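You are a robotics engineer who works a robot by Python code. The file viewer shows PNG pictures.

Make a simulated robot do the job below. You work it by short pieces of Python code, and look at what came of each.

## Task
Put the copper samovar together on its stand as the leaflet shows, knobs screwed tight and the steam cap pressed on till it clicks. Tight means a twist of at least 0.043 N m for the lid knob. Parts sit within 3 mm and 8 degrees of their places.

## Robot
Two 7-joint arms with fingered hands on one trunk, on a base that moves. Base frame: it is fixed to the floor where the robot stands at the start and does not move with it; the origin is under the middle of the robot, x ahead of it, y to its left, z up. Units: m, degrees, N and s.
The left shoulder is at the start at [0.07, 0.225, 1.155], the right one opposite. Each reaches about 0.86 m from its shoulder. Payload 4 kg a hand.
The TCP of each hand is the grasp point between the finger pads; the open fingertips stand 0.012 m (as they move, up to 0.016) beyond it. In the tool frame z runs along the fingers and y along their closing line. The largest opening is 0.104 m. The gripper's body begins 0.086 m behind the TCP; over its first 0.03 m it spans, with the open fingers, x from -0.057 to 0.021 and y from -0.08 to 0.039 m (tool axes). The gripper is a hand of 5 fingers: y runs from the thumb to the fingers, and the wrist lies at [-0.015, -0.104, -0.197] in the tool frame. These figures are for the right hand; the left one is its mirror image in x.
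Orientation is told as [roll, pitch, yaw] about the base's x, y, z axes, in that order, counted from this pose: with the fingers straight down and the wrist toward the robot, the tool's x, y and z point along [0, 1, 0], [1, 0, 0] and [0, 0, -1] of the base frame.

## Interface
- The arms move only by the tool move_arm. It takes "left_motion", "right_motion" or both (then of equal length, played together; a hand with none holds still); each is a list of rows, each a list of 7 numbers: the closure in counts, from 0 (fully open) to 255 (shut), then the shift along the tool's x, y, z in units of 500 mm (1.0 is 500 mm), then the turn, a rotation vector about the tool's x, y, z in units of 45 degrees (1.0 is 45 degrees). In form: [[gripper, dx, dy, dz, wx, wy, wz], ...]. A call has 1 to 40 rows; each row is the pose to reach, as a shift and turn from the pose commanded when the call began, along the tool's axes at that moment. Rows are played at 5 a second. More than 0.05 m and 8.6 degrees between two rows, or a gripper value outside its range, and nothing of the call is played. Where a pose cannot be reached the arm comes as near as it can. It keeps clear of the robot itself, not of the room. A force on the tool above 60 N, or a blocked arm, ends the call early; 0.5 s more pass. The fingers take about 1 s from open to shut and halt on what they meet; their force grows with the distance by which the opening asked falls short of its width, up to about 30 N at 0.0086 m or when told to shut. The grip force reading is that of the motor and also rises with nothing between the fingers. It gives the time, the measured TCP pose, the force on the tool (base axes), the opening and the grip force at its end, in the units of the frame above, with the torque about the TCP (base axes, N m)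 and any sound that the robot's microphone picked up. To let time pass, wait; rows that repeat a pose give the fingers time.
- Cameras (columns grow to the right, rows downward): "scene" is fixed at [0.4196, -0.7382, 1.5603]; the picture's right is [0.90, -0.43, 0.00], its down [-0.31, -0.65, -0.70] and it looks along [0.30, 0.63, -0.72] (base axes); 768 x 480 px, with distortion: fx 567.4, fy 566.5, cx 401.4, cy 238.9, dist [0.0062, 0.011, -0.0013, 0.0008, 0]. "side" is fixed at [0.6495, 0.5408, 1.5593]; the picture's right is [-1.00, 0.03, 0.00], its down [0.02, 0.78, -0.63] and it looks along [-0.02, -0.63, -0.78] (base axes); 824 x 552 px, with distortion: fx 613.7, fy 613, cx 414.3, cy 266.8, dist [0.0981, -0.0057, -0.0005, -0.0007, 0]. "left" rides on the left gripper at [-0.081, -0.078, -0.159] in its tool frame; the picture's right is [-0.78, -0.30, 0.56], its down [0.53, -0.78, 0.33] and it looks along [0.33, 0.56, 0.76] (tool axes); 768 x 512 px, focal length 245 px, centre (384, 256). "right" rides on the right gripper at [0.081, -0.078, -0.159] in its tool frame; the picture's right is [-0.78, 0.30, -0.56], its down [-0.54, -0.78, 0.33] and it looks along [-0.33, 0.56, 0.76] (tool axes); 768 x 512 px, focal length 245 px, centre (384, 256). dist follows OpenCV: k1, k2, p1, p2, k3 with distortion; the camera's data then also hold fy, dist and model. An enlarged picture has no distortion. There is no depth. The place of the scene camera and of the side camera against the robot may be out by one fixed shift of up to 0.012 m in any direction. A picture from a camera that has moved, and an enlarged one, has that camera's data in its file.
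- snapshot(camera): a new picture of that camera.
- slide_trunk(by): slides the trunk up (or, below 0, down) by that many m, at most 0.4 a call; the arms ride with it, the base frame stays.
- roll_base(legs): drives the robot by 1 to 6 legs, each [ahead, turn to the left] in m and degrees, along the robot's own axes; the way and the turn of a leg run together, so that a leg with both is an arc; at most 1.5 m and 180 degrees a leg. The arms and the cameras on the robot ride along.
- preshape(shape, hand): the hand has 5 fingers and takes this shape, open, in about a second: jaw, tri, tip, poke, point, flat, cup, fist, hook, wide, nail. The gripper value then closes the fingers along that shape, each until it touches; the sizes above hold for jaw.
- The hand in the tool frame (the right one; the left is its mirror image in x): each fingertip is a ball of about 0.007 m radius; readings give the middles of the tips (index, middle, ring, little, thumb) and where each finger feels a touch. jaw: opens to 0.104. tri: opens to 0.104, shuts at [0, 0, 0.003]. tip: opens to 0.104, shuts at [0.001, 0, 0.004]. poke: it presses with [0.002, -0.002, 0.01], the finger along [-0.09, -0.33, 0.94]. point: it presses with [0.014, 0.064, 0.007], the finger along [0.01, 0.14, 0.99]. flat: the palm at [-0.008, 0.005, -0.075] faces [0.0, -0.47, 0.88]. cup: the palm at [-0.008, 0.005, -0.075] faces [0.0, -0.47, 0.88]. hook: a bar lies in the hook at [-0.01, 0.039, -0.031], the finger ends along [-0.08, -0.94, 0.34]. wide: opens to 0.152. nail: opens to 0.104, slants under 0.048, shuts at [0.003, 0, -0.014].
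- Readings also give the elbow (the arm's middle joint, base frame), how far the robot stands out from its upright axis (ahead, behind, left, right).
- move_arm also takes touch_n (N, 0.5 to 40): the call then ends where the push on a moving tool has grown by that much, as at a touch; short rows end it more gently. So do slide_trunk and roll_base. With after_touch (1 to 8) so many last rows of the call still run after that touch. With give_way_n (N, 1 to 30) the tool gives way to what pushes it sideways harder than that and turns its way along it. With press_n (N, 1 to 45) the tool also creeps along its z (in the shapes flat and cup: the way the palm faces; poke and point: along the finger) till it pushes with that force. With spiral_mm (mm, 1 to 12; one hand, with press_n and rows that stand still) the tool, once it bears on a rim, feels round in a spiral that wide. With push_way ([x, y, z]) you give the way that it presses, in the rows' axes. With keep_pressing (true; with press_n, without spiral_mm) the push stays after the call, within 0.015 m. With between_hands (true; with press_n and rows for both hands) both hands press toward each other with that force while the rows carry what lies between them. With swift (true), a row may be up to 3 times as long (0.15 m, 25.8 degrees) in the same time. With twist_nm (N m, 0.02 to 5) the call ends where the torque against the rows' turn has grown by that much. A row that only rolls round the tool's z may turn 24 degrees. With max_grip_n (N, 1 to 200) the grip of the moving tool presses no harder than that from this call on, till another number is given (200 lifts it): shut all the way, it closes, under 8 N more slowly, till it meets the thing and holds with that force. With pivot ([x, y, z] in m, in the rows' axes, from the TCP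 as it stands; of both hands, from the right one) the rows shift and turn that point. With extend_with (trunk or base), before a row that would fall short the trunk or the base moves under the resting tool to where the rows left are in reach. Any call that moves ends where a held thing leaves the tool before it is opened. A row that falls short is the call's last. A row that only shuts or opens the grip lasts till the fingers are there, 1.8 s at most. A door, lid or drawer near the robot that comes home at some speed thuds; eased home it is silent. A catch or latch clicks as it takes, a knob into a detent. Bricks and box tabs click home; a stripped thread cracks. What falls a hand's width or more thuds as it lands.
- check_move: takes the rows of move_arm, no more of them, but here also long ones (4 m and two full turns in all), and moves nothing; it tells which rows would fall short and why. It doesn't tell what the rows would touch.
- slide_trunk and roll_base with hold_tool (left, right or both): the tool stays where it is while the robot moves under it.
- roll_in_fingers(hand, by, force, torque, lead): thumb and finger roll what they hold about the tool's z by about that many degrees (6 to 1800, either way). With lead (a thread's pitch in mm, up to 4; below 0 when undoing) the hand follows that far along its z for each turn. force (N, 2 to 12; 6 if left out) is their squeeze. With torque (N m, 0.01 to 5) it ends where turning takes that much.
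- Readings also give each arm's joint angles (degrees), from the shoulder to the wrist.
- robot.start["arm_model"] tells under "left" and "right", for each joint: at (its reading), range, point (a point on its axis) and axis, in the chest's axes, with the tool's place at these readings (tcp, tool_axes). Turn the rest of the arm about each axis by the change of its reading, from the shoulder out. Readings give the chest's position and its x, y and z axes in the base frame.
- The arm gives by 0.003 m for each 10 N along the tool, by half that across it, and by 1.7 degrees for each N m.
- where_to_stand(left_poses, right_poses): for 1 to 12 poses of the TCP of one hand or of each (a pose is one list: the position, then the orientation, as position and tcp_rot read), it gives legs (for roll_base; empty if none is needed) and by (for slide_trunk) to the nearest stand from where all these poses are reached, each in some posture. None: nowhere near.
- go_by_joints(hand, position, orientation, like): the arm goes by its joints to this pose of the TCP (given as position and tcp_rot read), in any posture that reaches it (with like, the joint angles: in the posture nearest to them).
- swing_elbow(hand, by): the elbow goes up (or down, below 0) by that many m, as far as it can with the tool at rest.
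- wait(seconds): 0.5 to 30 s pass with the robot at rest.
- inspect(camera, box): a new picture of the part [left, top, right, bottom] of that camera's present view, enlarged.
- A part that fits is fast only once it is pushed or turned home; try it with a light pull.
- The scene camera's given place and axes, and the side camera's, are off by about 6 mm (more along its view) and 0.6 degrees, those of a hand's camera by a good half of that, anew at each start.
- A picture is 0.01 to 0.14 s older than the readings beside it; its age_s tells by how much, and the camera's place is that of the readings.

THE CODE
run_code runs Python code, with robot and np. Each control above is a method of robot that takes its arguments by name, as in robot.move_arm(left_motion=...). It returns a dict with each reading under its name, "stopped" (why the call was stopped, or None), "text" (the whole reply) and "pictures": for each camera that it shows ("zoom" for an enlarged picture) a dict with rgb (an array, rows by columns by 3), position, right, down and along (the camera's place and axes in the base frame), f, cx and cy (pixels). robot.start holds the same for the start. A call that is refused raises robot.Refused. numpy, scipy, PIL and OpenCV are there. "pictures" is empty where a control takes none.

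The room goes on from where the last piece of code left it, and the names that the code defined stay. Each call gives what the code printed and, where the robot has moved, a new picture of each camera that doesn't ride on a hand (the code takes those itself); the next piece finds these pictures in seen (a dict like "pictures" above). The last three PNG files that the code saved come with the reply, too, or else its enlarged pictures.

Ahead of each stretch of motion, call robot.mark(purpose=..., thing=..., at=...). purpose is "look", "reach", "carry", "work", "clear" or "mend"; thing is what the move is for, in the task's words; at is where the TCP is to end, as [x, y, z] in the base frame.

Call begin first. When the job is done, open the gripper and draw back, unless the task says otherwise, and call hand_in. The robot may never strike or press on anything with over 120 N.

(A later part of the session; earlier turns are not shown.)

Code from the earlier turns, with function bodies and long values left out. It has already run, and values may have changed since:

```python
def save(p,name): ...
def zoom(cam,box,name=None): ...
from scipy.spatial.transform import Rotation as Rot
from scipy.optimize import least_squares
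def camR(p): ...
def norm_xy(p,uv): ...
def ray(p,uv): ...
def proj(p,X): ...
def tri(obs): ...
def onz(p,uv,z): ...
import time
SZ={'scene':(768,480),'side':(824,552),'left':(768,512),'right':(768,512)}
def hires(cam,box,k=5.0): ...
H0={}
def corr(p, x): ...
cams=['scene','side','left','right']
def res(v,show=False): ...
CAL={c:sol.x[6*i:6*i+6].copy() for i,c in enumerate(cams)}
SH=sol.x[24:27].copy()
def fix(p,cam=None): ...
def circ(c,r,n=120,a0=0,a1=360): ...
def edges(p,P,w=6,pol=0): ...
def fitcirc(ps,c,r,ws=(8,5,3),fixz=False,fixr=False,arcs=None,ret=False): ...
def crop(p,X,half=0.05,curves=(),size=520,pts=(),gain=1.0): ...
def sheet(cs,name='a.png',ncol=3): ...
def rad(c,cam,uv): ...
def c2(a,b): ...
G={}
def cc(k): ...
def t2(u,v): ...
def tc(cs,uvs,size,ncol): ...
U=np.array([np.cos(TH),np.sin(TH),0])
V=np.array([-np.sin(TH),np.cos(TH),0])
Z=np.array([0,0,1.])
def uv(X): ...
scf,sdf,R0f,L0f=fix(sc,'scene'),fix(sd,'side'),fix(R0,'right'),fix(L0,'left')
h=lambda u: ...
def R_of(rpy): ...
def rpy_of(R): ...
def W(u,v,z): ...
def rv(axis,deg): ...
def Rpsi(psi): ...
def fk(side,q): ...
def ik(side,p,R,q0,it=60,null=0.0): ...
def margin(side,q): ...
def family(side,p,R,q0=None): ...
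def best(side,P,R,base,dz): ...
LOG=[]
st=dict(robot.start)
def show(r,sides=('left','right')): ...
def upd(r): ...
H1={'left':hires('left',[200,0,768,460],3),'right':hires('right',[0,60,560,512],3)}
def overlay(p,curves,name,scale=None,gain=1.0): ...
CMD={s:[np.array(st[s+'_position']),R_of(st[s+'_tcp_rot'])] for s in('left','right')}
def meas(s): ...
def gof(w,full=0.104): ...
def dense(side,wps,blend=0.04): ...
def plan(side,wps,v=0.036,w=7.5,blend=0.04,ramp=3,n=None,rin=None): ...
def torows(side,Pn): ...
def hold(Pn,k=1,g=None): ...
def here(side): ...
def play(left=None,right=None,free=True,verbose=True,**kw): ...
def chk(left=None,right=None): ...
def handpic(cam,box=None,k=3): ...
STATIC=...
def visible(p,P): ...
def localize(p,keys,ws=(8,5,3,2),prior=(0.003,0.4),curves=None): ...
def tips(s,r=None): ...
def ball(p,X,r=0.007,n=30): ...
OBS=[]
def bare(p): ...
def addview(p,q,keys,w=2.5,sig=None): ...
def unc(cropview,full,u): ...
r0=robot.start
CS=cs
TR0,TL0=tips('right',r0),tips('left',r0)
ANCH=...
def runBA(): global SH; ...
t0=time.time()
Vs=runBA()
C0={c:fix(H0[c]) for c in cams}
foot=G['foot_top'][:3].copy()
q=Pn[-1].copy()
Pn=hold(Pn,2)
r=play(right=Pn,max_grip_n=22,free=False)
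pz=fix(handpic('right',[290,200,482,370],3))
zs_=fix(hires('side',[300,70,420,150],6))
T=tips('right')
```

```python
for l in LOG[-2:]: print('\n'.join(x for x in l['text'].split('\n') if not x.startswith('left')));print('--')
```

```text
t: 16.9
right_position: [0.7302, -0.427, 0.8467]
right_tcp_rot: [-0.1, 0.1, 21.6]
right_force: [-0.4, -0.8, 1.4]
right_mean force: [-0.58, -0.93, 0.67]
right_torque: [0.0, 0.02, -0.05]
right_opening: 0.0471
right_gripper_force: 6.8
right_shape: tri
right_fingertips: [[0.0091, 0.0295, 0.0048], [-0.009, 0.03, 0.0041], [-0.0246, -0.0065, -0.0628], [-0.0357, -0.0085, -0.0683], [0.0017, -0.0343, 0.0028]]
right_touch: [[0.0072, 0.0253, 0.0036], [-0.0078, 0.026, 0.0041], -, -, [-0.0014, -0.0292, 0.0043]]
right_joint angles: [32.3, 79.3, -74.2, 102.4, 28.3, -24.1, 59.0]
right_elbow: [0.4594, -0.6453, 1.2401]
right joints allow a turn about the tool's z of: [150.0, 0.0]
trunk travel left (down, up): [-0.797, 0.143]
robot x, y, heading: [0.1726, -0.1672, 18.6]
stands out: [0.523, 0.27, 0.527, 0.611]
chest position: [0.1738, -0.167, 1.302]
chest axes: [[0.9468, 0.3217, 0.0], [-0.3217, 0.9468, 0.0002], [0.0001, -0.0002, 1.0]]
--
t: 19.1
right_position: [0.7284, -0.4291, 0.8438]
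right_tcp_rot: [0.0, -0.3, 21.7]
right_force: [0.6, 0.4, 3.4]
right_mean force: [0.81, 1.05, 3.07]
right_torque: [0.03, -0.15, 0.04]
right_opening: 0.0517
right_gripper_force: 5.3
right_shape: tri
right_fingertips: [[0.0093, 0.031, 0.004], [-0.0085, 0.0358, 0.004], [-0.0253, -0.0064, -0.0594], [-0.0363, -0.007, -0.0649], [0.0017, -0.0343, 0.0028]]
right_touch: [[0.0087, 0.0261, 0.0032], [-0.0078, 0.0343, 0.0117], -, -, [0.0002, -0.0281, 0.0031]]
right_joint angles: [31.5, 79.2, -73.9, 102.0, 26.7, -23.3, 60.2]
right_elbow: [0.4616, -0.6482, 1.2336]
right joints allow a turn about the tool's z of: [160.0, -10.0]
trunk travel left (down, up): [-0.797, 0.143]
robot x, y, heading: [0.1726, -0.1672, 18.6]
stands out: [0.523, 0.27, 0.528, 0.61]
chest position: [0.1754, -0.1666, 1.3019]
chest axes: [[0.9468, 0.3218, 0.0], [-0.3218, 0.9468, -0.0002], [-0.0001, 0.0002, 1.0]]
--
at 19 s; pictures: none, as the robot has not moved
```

```python
def touch(r,s):
    for l in r['text'].split('\n'):
        if l.startswith((s+'_touch',s+'_fingertips',s+'_mean')): print('  ',l)
q=here('right')[0];q[2]+=0.0015;q[6]=255
r=play(right=np.array([q,q,q]),max_grip_n=22,free=False);touch(r,'right')
```

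```text
right meas-target mm(uvz) [-1.4  0.  -0.3] deg [ 0.1 -0.3  0.1]
t 19.8 stopped: None
  right uv [ 0.5176 -0.6679  0.844 ] rot [0.0, -0.2, 21.7] F [1.6, 1.4, 1.3] T [0.02, -0.19, 0.0] open 0.0514 gf 5.6 q [31.5, 79.3, -73.9, 102.2, 26.7, -23.4, 60.2] elb [ 0.19 -0.77  1.24]
  >> ["right joints allow a turn about the tool's z of: [160.0, 0.0]"]
   right_mean force: [2.05, 1.13, 1.31]
   right_fingertips: [[0.0093, 0.031, 0.004], [-0.009, 0.0344, 0.0029], [-0.0253, -0.0064, -0.0594], [-0.0363, -0.007, -0.0649], [0.0017, -0.0343, 0.0028]]
   right_touch: [[0.0076, 0.026, 0.0041], [-0.0088, 0.0342, 0.0116], -, -, [0.0003, -0.0284, 0.0033]]
at 20 s; pictures: scene, side
```

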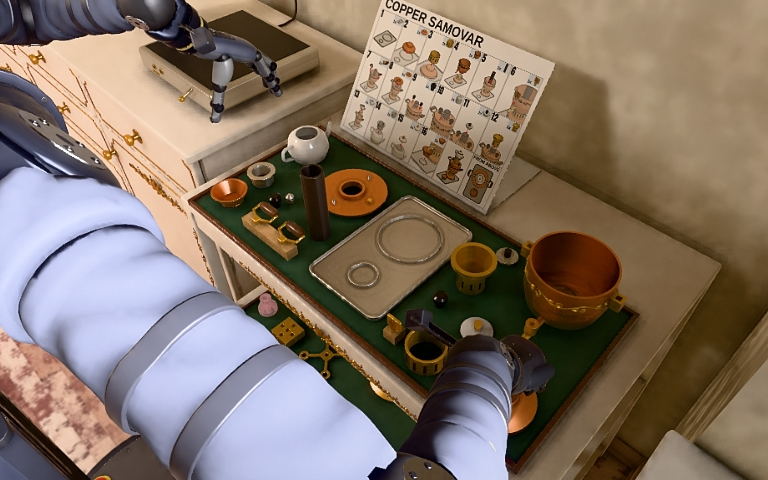

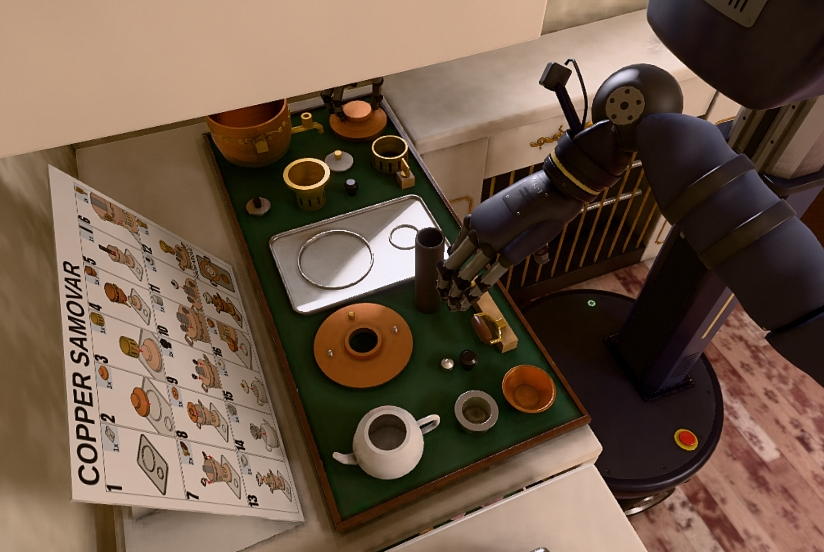

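```python
q=here('right')[0];q[6]=gof(0.057);q2=q.copy();q2[2]+=0.0016;q2[:2]=foot[:2]+0.0005*U[:2];q3=q2.copy();q3[6]=255
r=play(right=np.array([q2,q3,q3,q3]),max_grip_n=30,free=False);touch(r,'right');print(tips('right')[[0,1,4]])
```

```text
right meas-target mm(uvz) [-1.1  0.2 -1.6] deg [ 0.1 -0.1 -0.1]
t 21.3 stopped: None
  right uv [ 0.5184 -0.6678  0.8443] rot [0.0, 0.0, 21.5] F [-2.2, -1.3, 0.4] T [-0.03, -0.05, -0.07] open 0.041 gf 30.1 q [31.8, 79.3, -74.0, 102.2, 27.4, -23.8, 59.7] elb [ 0.19 -0.77  1.24]
  >> ["right joints allow a turn about the tool's z of: [160.0, 0.0]"]
   right_mean force: [-1.31, -0.52, -0.16]
   right_fingertips: [[0.0088, 0.0303, 0.0042], [-0.0081, 0.0308, 0.0035], [-0.0249, -0.0061, -0.0656], [-0.0371, -0.0067, -0.0685], [0.0001, -0.0314, 0.0029]]
   right_touch: [[0.0079, 0.0262, 0.004], [-0.0075, 0.0272, 0.0047], -, -, [-0.0008, -0.0273, 0.003]]
[[ 0.7536 -0.4095  0.8401]
 [ 0.7602 -0.425   0.8408]
 [ 0.6993 -0.4402  0.8414]]
at 21 s; pictures: scene, side
```

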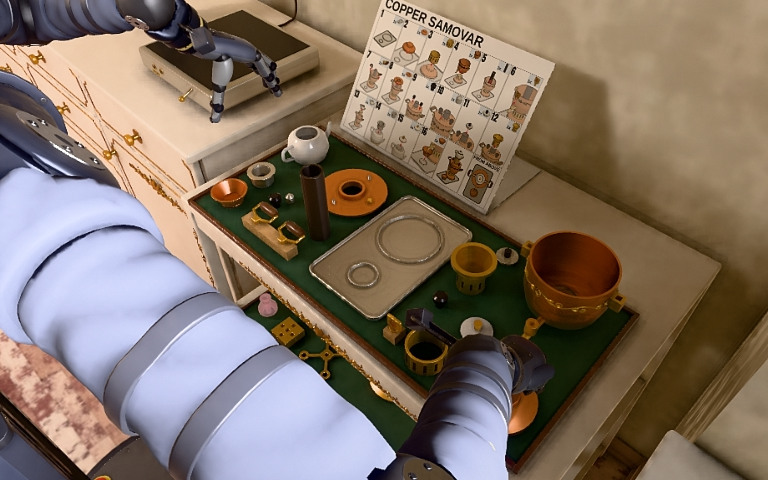

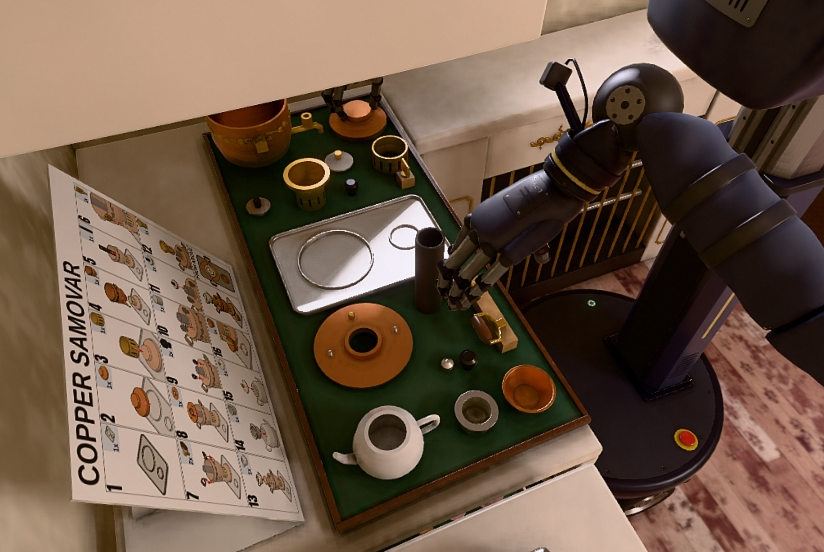

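```python
LV=[C0['scene'],C0['side']]+[dict(Vs[i],rgb=p['rgb']) for i,p in((3,H1['right']),(6,H1['left']))]
for r_ in(0.0575,0.0585,0.0595,0.0605):
    print(r_,*fitcirc(LV,[*G['bigring'][:2],0.8165],r_,ws=(3,2,1.5)))
for r_ in(0.024,0.025,0.026,0.027):
    print(r_,*fitcirc(LV,[*G['smallring'][:2],0.8165],r_,ws=(3,2,1.5)))
c=G['bigring'][:2]
sheet([crop(p,[*c,0.815],0.068,[circ([*c,0.8165],0.0578),circ([*c,0.8165],0.060),circ([*c,0.8115],0.060)],size=750) for p in LV],'a.png',2)
```

```text
0.0575 [ 0.7554 -0.0854  0.8168  0.0574] 0.83
0.0585 [ 0.7567 -0.0855  0.8165  0.0584] 0.75
0.0595 [ 0.7554 -0.0852  0.8166  0.0595] 0.91
0.0605 [ 0.7553 -0.0852  0.8166  0.0595] 0.91
0.024 [ 0.6441 -0.1301  0.8169  0.0245] 0.78
0.025 [ 0.644  -0.13    0.8169  0.0245] 0.74
0.026 [ 0.6431 -0.1302  0.816   0.0257] 0.63
0.027 [ 0.6441 -0.13    0.8167  0.0266] 0.92
at 21 s; pictures: a.png
```

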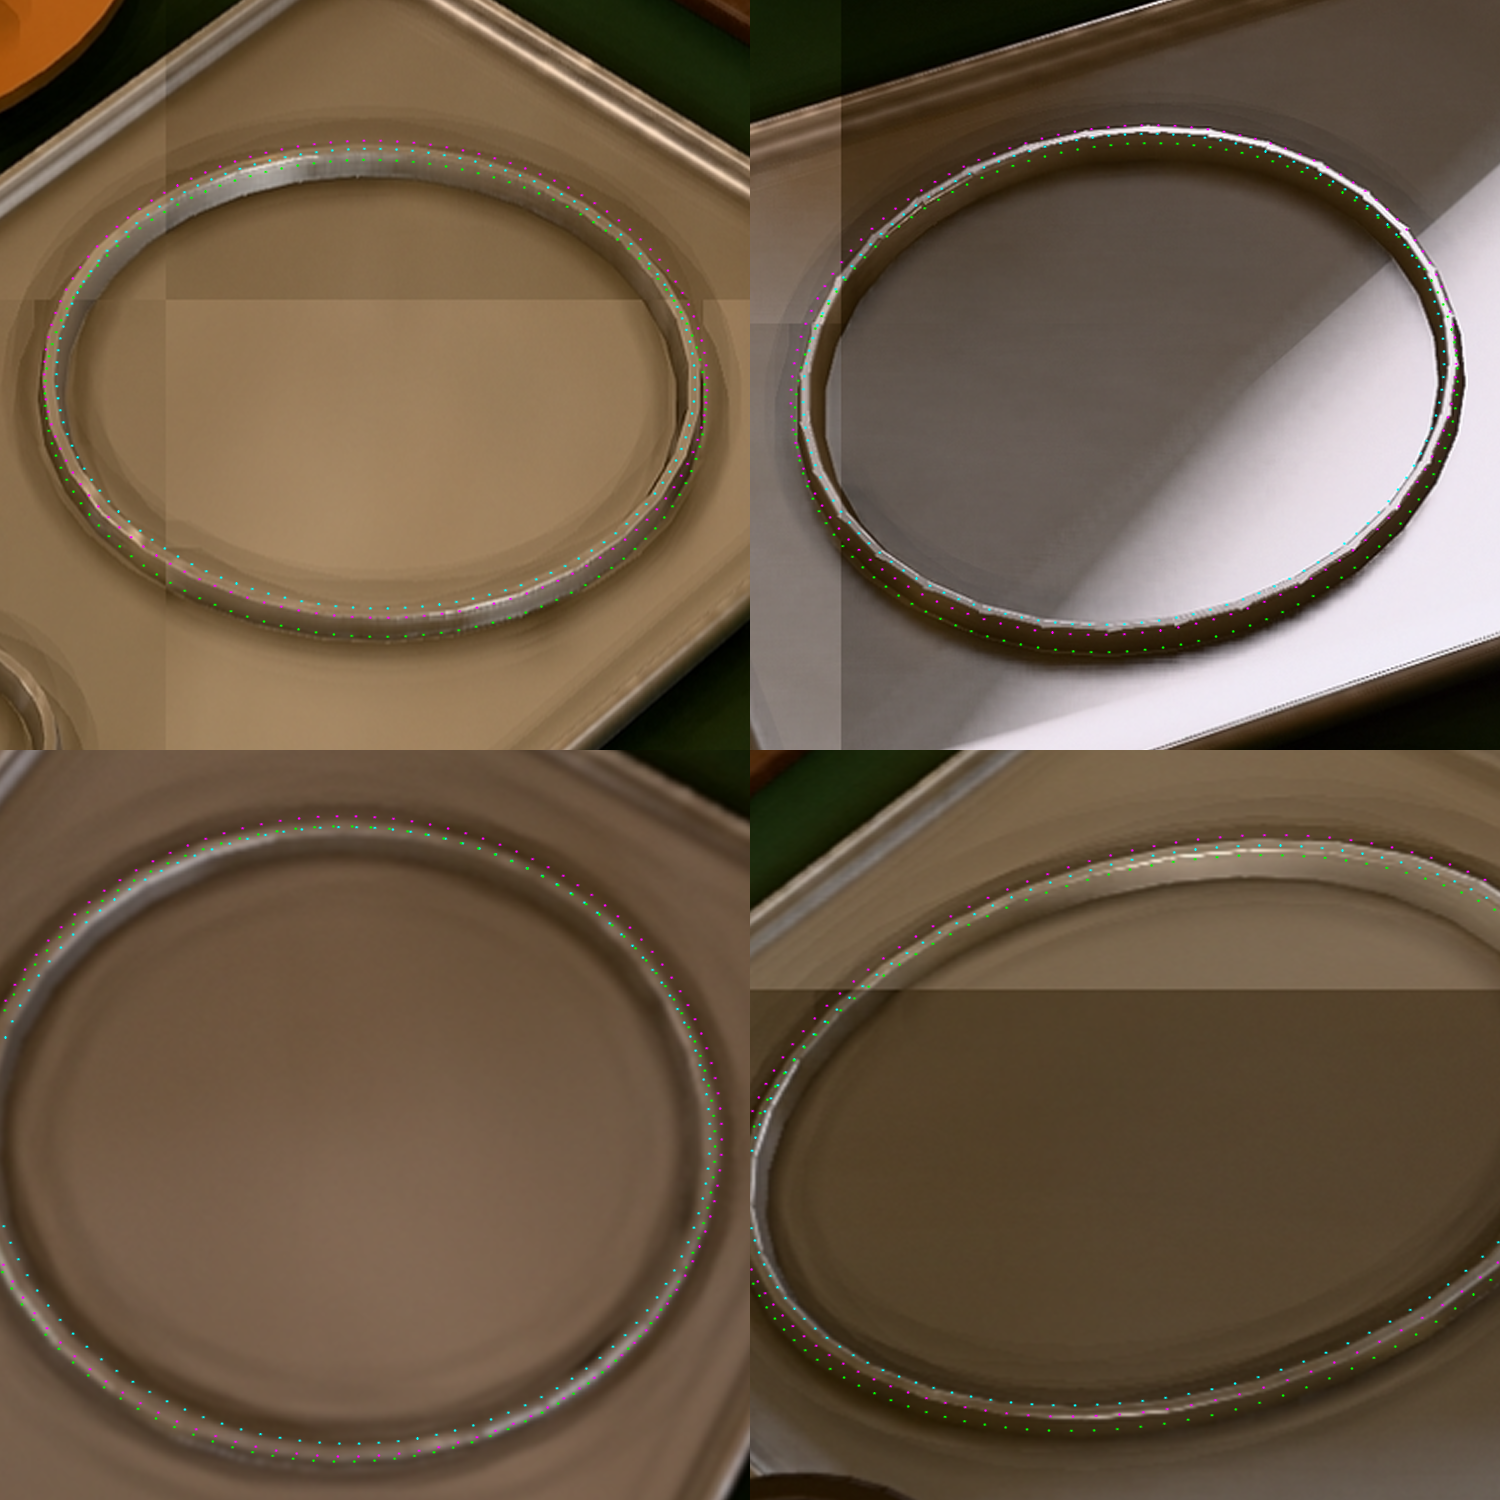

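```python
G['bigring']=np.array([0.7553,-0.0852,0.8166,0.0595]);G['bigring_i']=np.array([0.7554,-0.0853,0.8168,0.0574])
G['smallring']=np.array([0.6441,-0.1300,0.8167,0.0266]);G['smallring_i']=np.array([0.6441,-0.1300,0.8169,0.0245])
STATIC+=['bigring','bigring_i','smallring','smallring_i']
for k in('foot_top','foot_rim'):STATIC.remove(k)
AX=np.array([0.7553,-0.0852,0.])
robot.mark(purpose='carry',thing='foot',at=[0.7553,-0.0852,0.846])
CMD['right']=list(meas('right'));p0=CMD['right'][0]
Pn=plan('right',[(p0+[0,0,0.105],None),(AX+[0,0,0.95],Rpsi(15)),(AX+[0,0,0.861],None)],blend=0.05,v=0.032,ramp=4)
r=play(right=Pn);touch(r,'right')
def box_at(cam,X,half,k=None):
    base={'scene':scf,'side':sdf}.get(cam) or fix(dict(robot.snapshot(camera=cam)['pictures'][cam]),cam)
    u=proj(base,X)[0];d=(np.array(X)-base['position'])@camR(base)[2];h=half*base['f']/d
    W_,H_=SZ[cam];k=k or min(6,H_/(2*h));tw,th=W_/k,H_/k
    x=float(np.clip(u[0]-tw/2,0,W_-tw));y=float(np.clip(u[1]-th/2,0,H_-th))
    z=dict(robot.inspect(camera=cam,box=[int(round(x)),int(round(y)),int(round(x+tw)),int(round(y+th))])['pictures']['zoom']);z['cam']=cam;z['st']=dict(st)
    q=fix(z);q['raw']=z;return q
def looks(X,half,cl=('scene','side','left','right')): return {c:box_at(c,X,half) for c in cl}
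LK=looks(AX+[0,0,0.83],0.085)
tp=meas('right')[0]
sheet([crop(p,AX+[0,0,0.83],0.085,[cc('bigring'),circ(tp+[0,0,-0.0243],0.055,60),circ(tp+[0,0,-0.0002],0.0263,60)],size=640,gain=1.4) for p in LK.values()],'a.png',2)
```

```text
right meas-target mm(uvz) [-0.9  1.3  1. ] deg [0.19 0.05 0.1 ]
t 25.7 stopped: None
  right uv [ 0.6694 -0.3571  0.862 ] rot [0.2, 0.0, 36.8] F [-0.1, -0.2, -3.4] T [-0.01, 0.01, 0.03] open 0.0406 gf 30.1 q [50.2, 34.0, -76.6, 89.7, 30.6, -52.0, 48.1] elb [ 0.37 -0.63  1.13]
  >> ["right joints allow a turn about the tool's z of: [140.0, -110.0]"]
   right_fingertips: [[0.0099, 0.0308, 0.0045], [-0.0093, 0.0316, 0.0039], [-0.026, -0.0036, -0.0664], [-0.0362, -0.0058, -0.0713], [0.0019, -0.0308, 0.0027]]
   right_touch: [[0.0095, 0.0271, 0.0039], [-0.0078, 0.028, 0.0047], -, -, [-0.0005, -0.0264, 0.0024]]
at 26 s; pictures: scene, side, a.png
```

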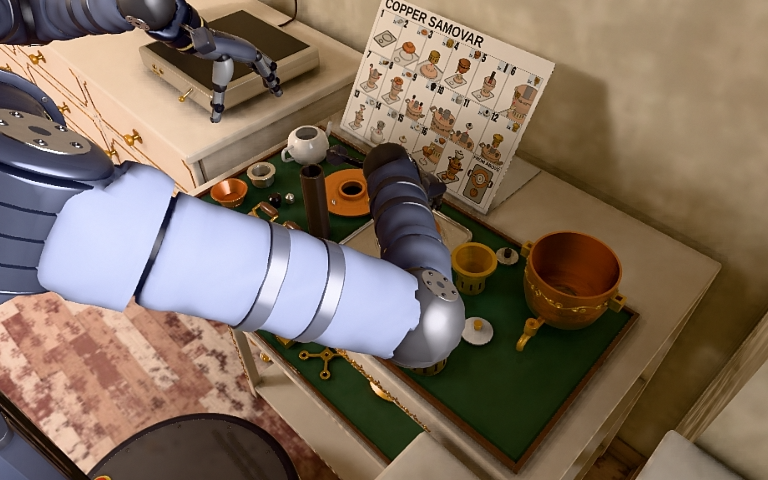

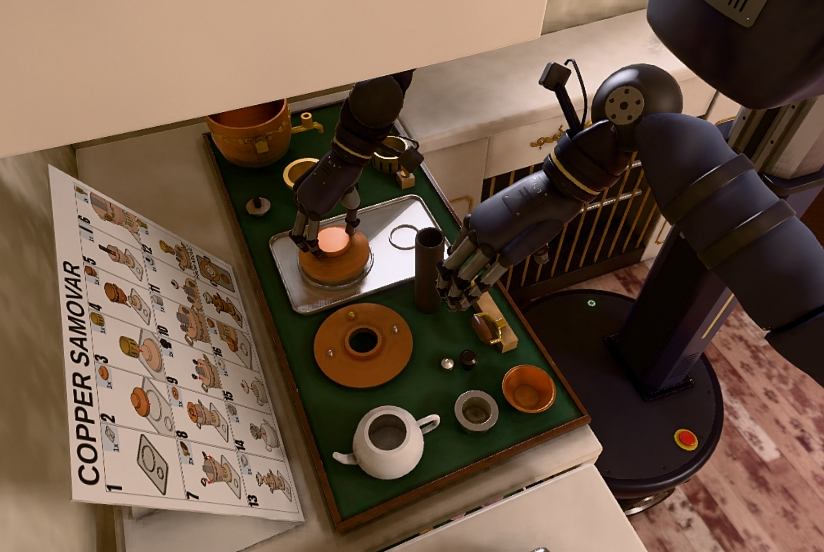

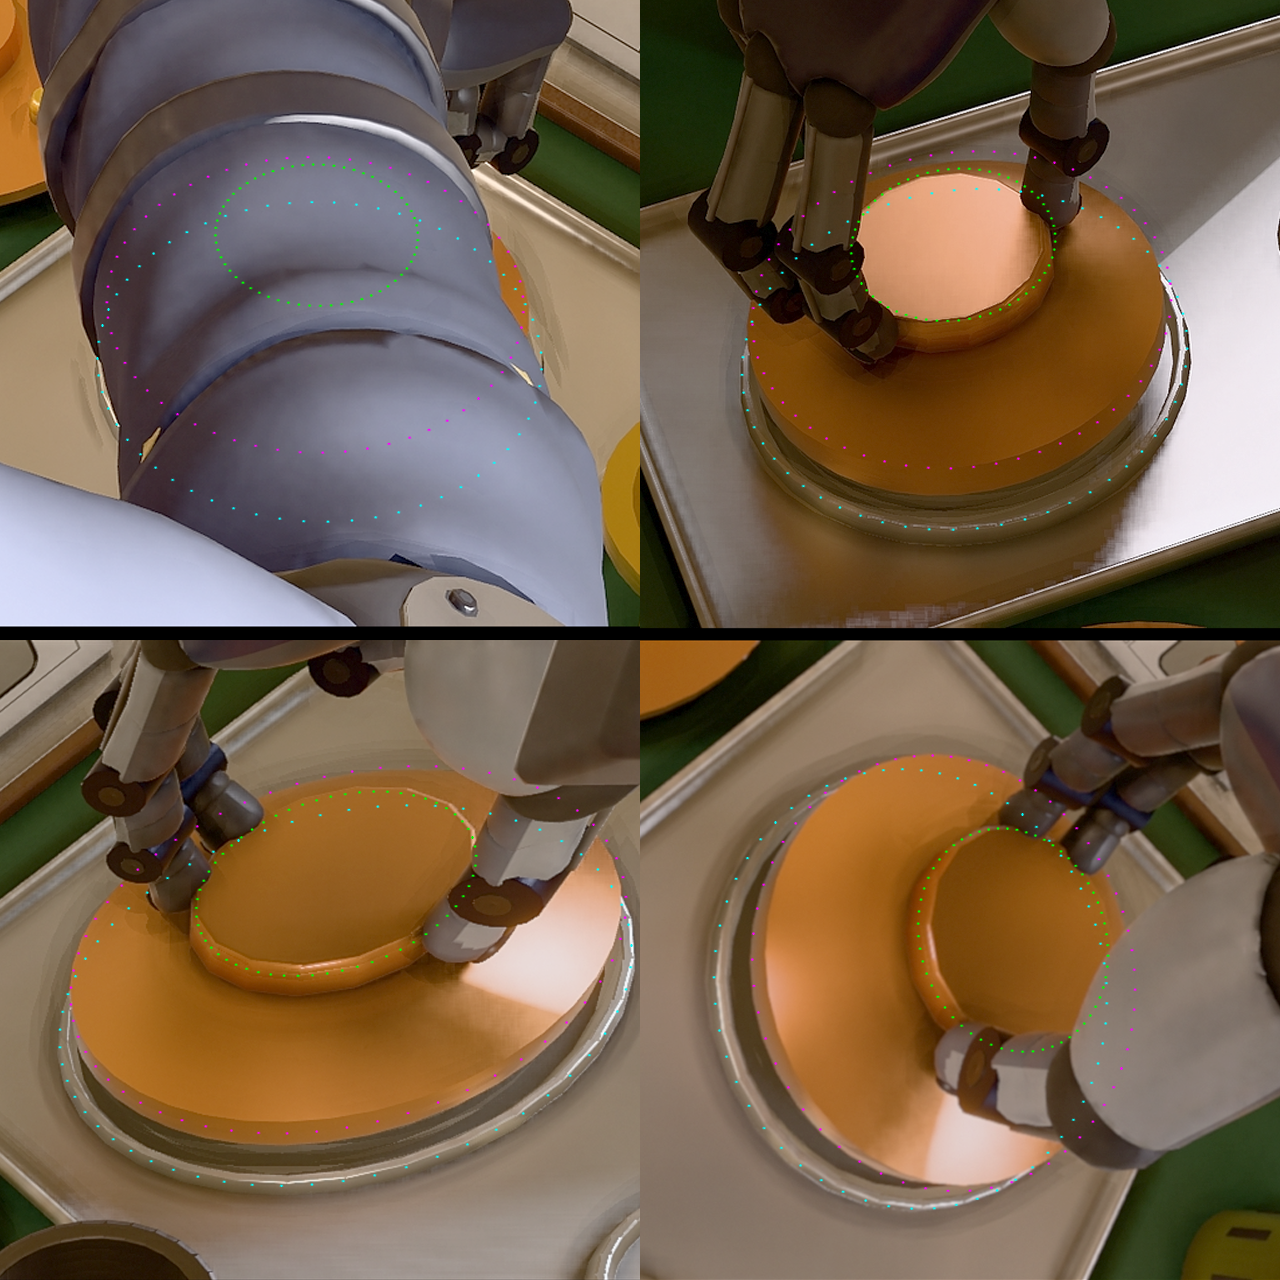

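```python
def partcurves(x,model,n=90):
    R=Rot.from_rotvec([x[3],x[4],0]).as_matrix()
    return [circ([0,0,m[0]],m[1],n,*(m[2:4] if len(m)>2 else(0,360)))@R.T+x[:3] for m in model]
def fitpart(ps,c,model,ws=(10,6,4,2.5),tilt=(0,0),tsig=6,zsig=0.01):
    x=np.r_[c,tilt].astype(float);x0=x.copy()
    for w in ws:
        E=[[edges(p,P,w) for P in partcurves(x,model)] for p in ps]
        def f(x):
            Ps=partcurves(x,model)
            return np.r_[np.concatenate([(((proj(p,P)-e)*n).sum(1))[ok] for p,Ep in zip(ps,E) for P,(e,n,ok) in zip(Ps,Ep)]),(x[3:]-x0[3:])/np.radians(tsig),(x[2]-x0[2])/zsig]
        x=least_squares(f,x,loss='cauchy',f_scale=0.8,x_scale=0.001).x
    rr=f(x)[:-3]
    print('fit uvz',uv(x[:3]).round(4),'tilt about u,v deg',np.degrees(uv([x[3],x[4],0]))[:2].round(2),'inl',(np.abs(rr)<1.2).mean().round(2),len(rr))
    return x
def relocal(LK,keys,cl=('left','right'),prior=(0.0007,0.08)):
    for c in cl:
        if c in LK:
            q,x,ql=localize(LK[c],keys,ws=(5,3,2),prior=prior);print(c,'reloc',(uv(q['position']-LK[c]['position'])*1000).round(1),np.degrees(x[3:]).round(2),np.round(ql,2));LK[c]=q
relocal(LK,STATIC)
mf=[(0,0.0263),(-0.0241,0.055)]
ps=[LK[c] for c in('side','left','right')]
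x=fitpart(ps,tp,mf,ws=(14,10,6,4,2.5));print('tcp',uv(tp),'axis',uv(AX))
sheet([crop(p,AX+[0,0,0.83],0.075,[cc('bigring')]+partcurves(x,mf),size=600,gain=1.4) for p in ps],'a.png',3)
```

```text
left reloc [ 0.8 -0.2 -1.2] [-0.1   0.02  0.05] [  0.82 278.  ]
right reloc [-1.2  1.3 -1.1] [ 0.01  0.33 -0.04] [  0.77 199.  ]
fit uvz [ 0.6718 -0.3589  0.8598] tilt about u,v deg [2.51 1.36] inl 0.78 472
tcp [ 0.6694 -0.3571  0.862 ] axis [ 0.6703 -0.3584  0.    ]
at 26 s; pictures: a.png
```

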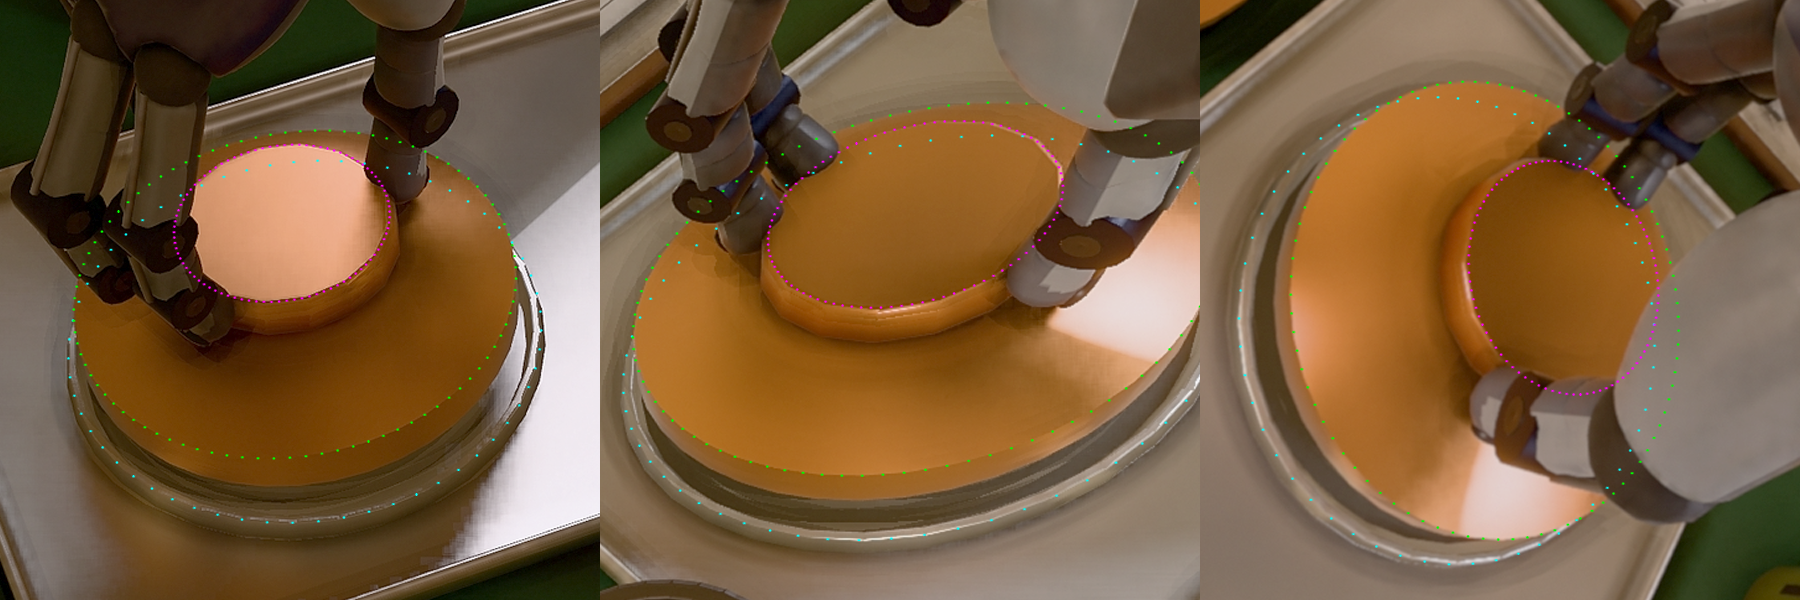

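```python
def align(side,x,target,level=1.0,dyaw=0):
    Ri=rv(Z,dyaw)@Rot.from_rotvec([-level*x[3],-level*x[4],0]).as_matrix();p,R=CMD[side]
    return np.array(target)+Ri@(p-x[:3]),Ri@R
pA,RA=align('right',x,AX+[0,0,0.855])
Pn=plan('right',[(pA,RA),(pA+[0,0,-0.014],None)],v=0.004,w=2,blend=0.002,ramp=0)
r=play(right=Pn,touch_n=6);touch(r,'right')
LK=looks(AX+[0,0,0.83],0.085,('side','left','right'));relocal(LK,STATIC)
ps=list(LK.values());x=fitpart(ps,AX+[0,0,0.846],mf,ws=(14,10,6,4,2.5))
sheet([crop(p,AX+[0,0,0.83],0.075,[cc('bigring')]+partcurves(x,mf),size=600,gain=1.4) for p in ps],'a.png',3)
```

```text
right meas-target mm(uvz) [ 0.8 -0.4  6.5] deg [ 0.02 -0.03 -0.05]
t 27.4 stopped: stopped in row 5 (right hand): the force on the tool changed by as much as was asked; the commanded pose now lies on the row's line, as far along as the tool got
  right uv [ 0.6692 -0.3579  0.8489] rot [-2.7, -0.7, 36.7] F [1.2, -0.2, -1.6] T [-0.01, -0.01, 0.0] open 0.041 gf 30.1 q [48.9, 32.6, -77.2, 88.8, 25.4, -52.9, 49.7] elb [ 0.37 -0.62  1.12]
  >> ["right joints allow a turn about the tool's z of: [140.0, -120.0]", "stopped in row 5 (right hand): the force on the tool changed by as much as was asked; the commanded pose now lies on the row's line, as far along as the tool got"]
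   right_fingertips: [[0.008, 0.0297, 0.0044], [-0.0093, 0.0316, 0.0039], [-0.026, -0.0036, -0.0664], [-0.0362, -0.0058, -0.0713], [0.0003, -0.03, 0.0025]]
   right_touch: [[0.0074, 0.0279, 0.0039], [-0.0079, 0.0275, 0.0045], -, -, [-0.0011, -0.0262, 0.0031]]
left reloc [ 1.  -0.3 -1.3] [-0.11  0.02  0.05] [  0.78 269.  ]
right reloc [-3.8 -2.2 -0.3] [ 1.25  0.04 -0.37] [  0.66 210.  ]
fit uvz [ 0.6706 -0.3599  0.8475] tilt about u,v deg [ 0.12 -0.18] inl 0.65 466
at 27 s; pictures: scene, side, a.png
```

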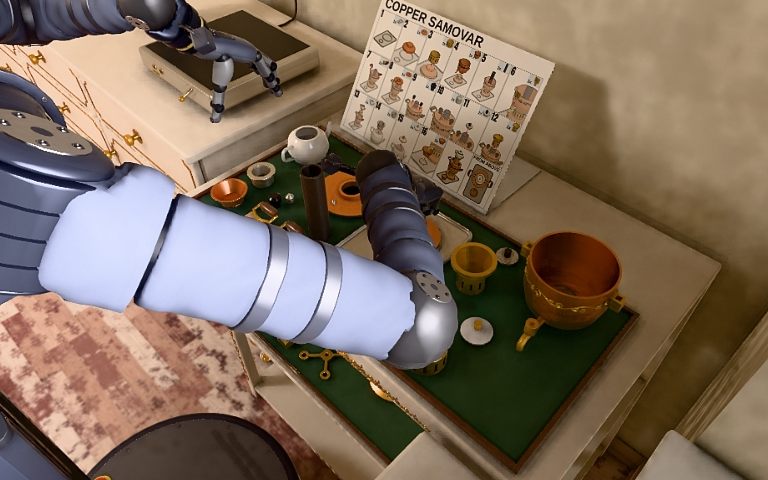

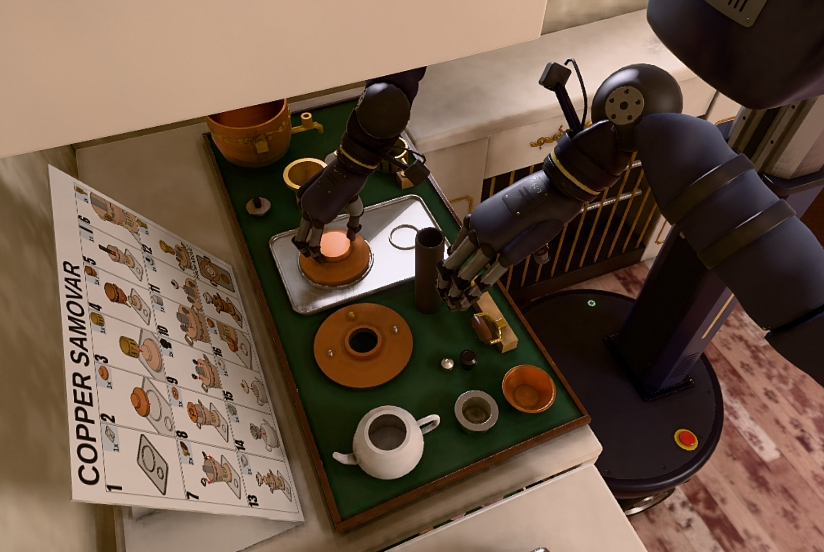

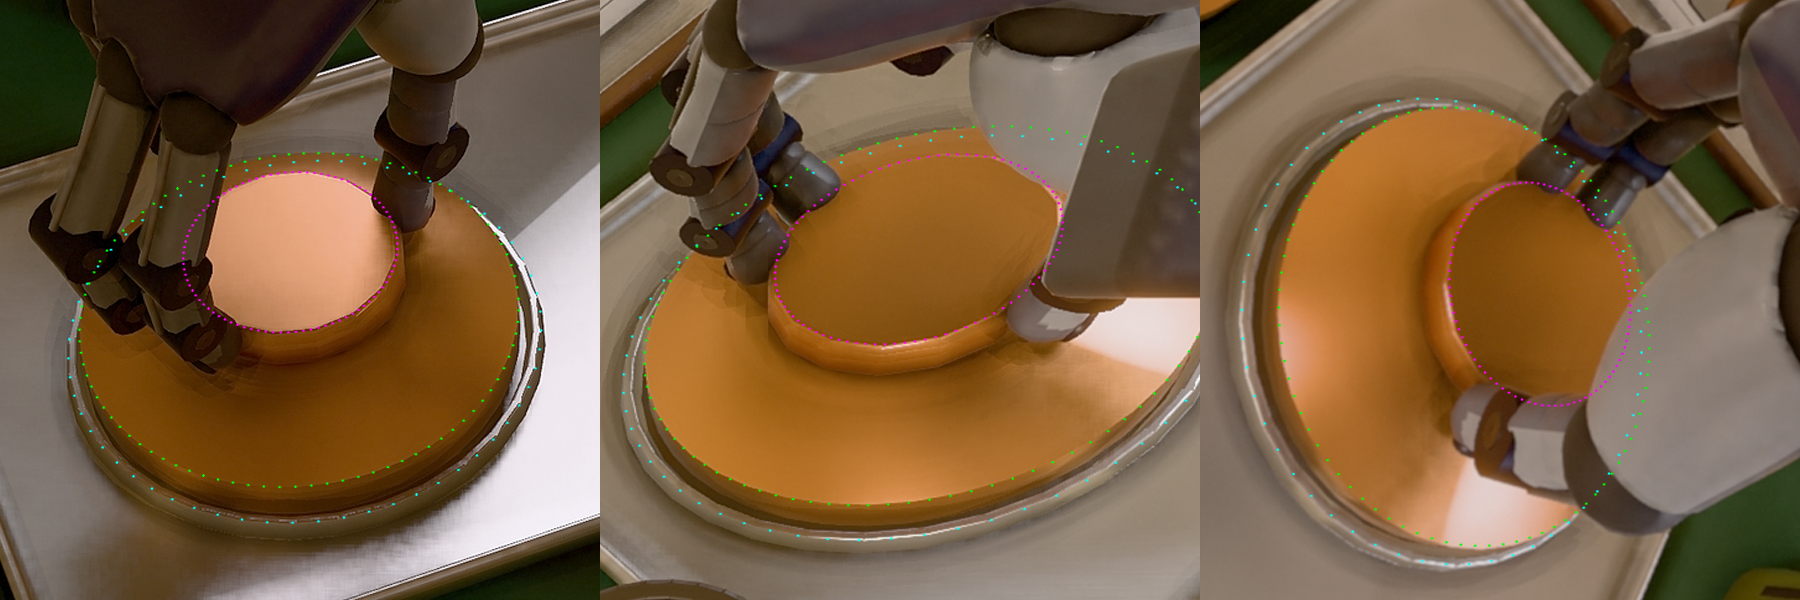

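```python
x=fitpart([LK['side'],LK['left']],x[:3],mf,ws=(5,3,2));print(uv(AX))
LK['right']=fix(LK['right']['raw']);x2=fitpart(list(LK.values()),x[:3],mf,ws=(5,3,2))
for zf in (0.8115,):
  for p in (C0['scene'],C0['side'],LV[3]):
    print(fitcirc([p],[0.7553,-0.0852,0.812],0.0608,ws=(3,2),arcs=[(np.degrees(np.arctan2(*(p['position']-AX)[1::-1]))-70,np.degrees(np.arctan2(*(p['position']-AX)[1::-1]))+70)],fixr=True))
```

```text
fit uvz [ 0.6707 -0.3598  0.8477] tilt about u,v deg [0.16 0.05] inl 0.75 311
[ 0.6703 -0.3584  0.    ]
fit uvz [ 0.6707 -0.3602  0.8472] tilt about u,v deg [0.06 0.08] inl 0.67 464
(array([ 0.7568, -0.0823,  0.8088,  0.0608]), 0.97)
(array([ 0.7562, -0.0892,  0.8065,  0.0608]), 0.86)
(array([ 0.7603, -0.0872,  0.8001,  0.0608]), 0.68)
at 27 s; pictures: none, as the robot has not moved
```

```python
q=here('right')[0];q[:3]+=0.0017*V-0.0003*U-0.0006*Z
r=play(right=np.array([q,q]),free=False)
LK=looks(AX+[0,0,0.83],0.085,('side','left'));relocal(LK,STATIC);x=fitpart(list(LK.values()),x[:3]+0.001*V,mf,ws=(5,3,2))
```

```text
right meas-target mm(uvz) [0.1 0.4 0.4] deg [0. 0. 0.]
t 27.9 stopped: None
  right uv [ 0.669  -0.3558  0.8487] rot [-2.7, -0.7, 36.7] F [2.0, -1.6, -0.6] T [-0.02, -0.03, -0.03] open 0.041 gf 30.4 q [48.8, 32.4, -77.2, 88.7, 25.3, -53.0, 49.8] elb [ 0.37 -0.62  1.12]
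  >> ["right joints allow a turn about the tool's z of: [140.0, -120.0]"]
left reloc [ 0.8 -0.4 -1.2] [-0.1  -0.    0.06] [  0.77 274.  ]
fit uvz [ 0.6708 -0.3587  0.8475] tilt about u,v deg [0.12 0.05] inl 0.75 303
at 28 s; pictures: scene, side, 159_zoom.png, 161_zoom.png
```

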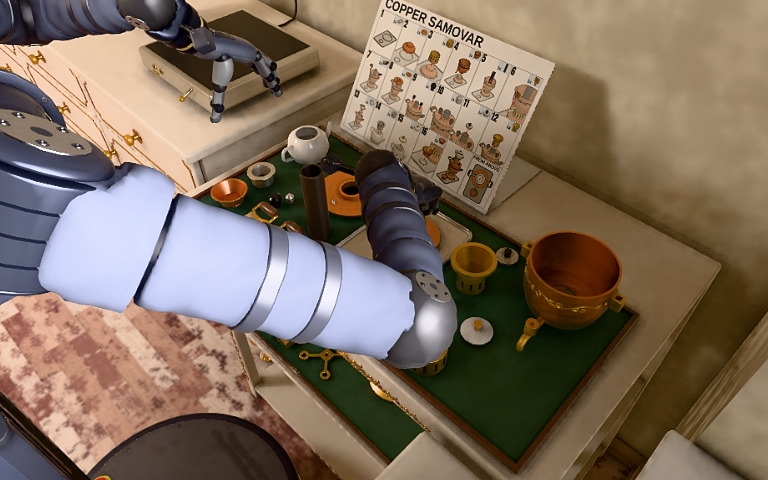

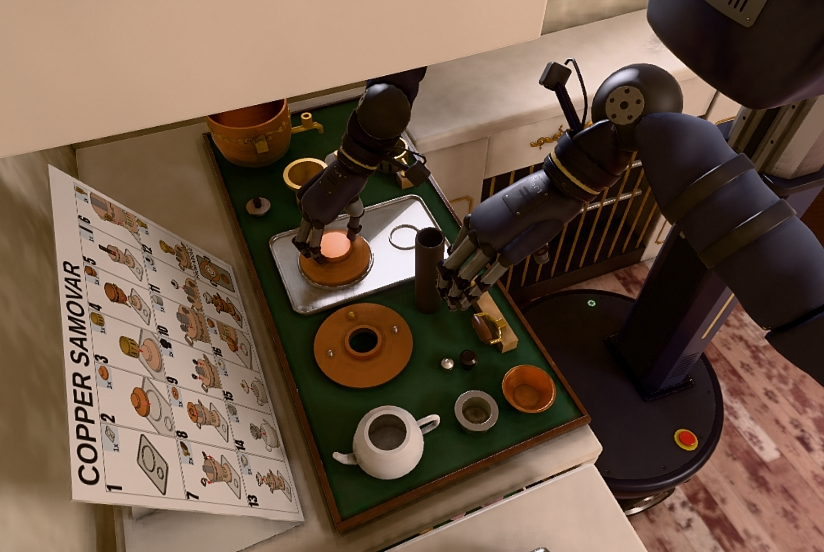

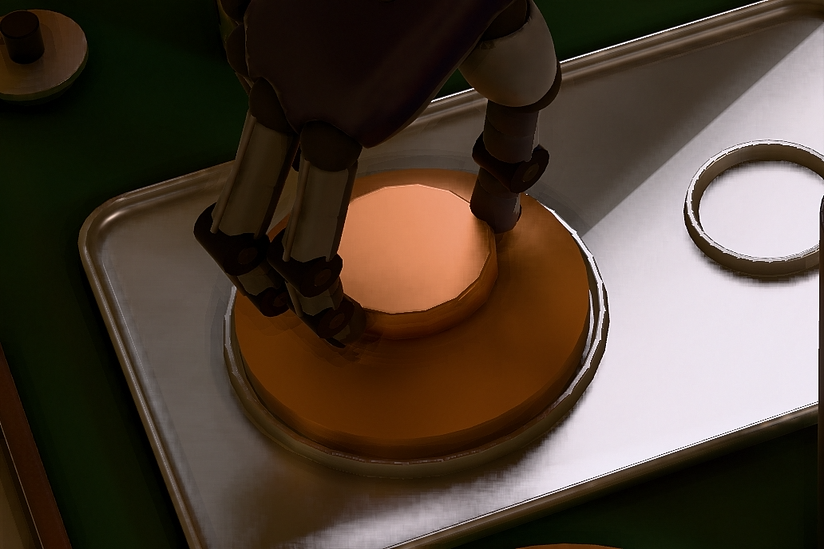

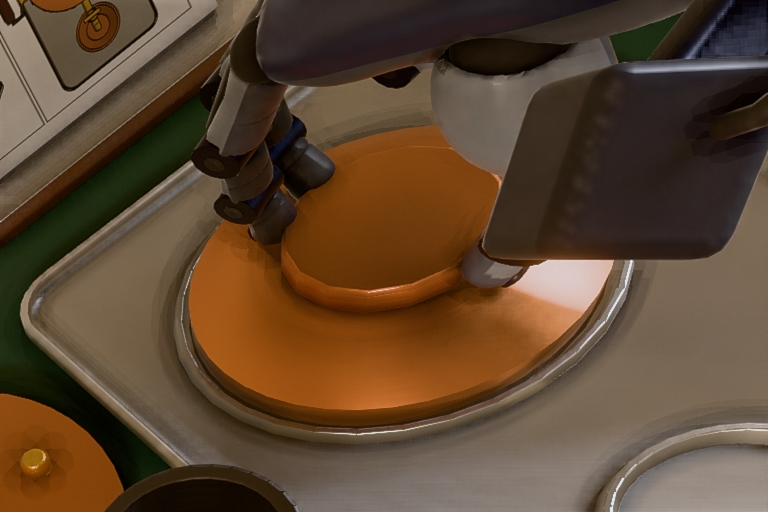

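```python
def mk(purpose,thing,at): robot.mark(purpose=purpose,thing=thing,at=[round(float(a),4) for a in at])
def release(side,w,full=0.104,n=1):
    q=here(side)[0];q[6]=gof(w,full);return np.array([q]*n)
def cat(*a): return np.vstack(a)
neck=G['neck_o'][:3].copy();p0=CMD['right'][0]
mk('clear','foot',p0+[0,0,0.05])
play(right=release('right',0.068),verbose=False,free=False)
mk('reach','neck',neck-[0,0,0.008])
Pn=plan('right',[(p0+[0,0,0.075],None,gof(0.075)),(np.r_[neck[:2],0.92],Rpsi(5),gof(0.085)),(np.r_[neck[:2],0.835],None)],blend=0.05,ramp=4,rin=2)
Pn=hold(Pn,1);Pn=hold(Pn,3,255)
r=play(right=Pn,max_grip_n=20);touch(r,'right')
STATIC.remove('neck_o');STATIC.remove('neck_i')
LK=looks(AX+[0,0,0.83],0.085,('side','left'));relocal(LK,STATIC);x=fitpart(list(LK.values()),x[:3],mf,ws=(5,3,2))
G['foot_top']=np.r_[x[:3],0.0263];G['foot_rim']=np.r_[x[:3]-[0,0,0.0241],0.055];STATIC+=['foot_top','foot_rim']
zs_=box_at('side',neck,0.06);pz=box_at('right',neck,0.07)
sheet([crop(p,neck,0.06,[cc('neck_o')],size=600,gain=1.5) for p in(zs_,pz)])
```

```text
right meas-target mm(uvz) [-0.4 -1.  -1.8] deg [-0.08 -0.21  0.1 ]
t 35.3 stopped: None
  right uv [ 0.5023 -0.5444  0.8332] rot [-0.1, -0.2, 26.8] F [-1.2, 0.8, -0.5] T [0.0, 0.0, 0.03] open 0.0549 gf 20.2 q [30.1, 70.5, -75.5, 114.5, 11.2, -39.6, 70.5] elb [ 0.21 -0.76  1.19]
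  >> ["right joints allow a turn about the tool's z of: [130.0, -20.0]"]
   right_mean force: [-0.11, 0.16, -0.01]
   right_fingertips: [[0.0089, 0.0368, 0.0042], [-0.0092, 0.037, 0.0041], [-0.0251, -0.0054, -0.0624], [-0.0359, -0.0071, -0.0695], [0.0007, -0.0359, 0.0027]]
   right_touch: [[0.0077, 0.0321, 0.0048], [-0.008, 0.0316, 0.0044], -, -, [-0.0003, -0.0303, 0.0029]]
left reloc [ 1.6 -0.2 -1.8] [-0.21  0.13  0.01] [  0.74 306.  ]
fit uvz [ 0.6707 -0.3585  0.8474] tilt about u,v deg [0.23 0.25] inl 0.78 358
at 35 s; pictures: scene, side, a.png
```

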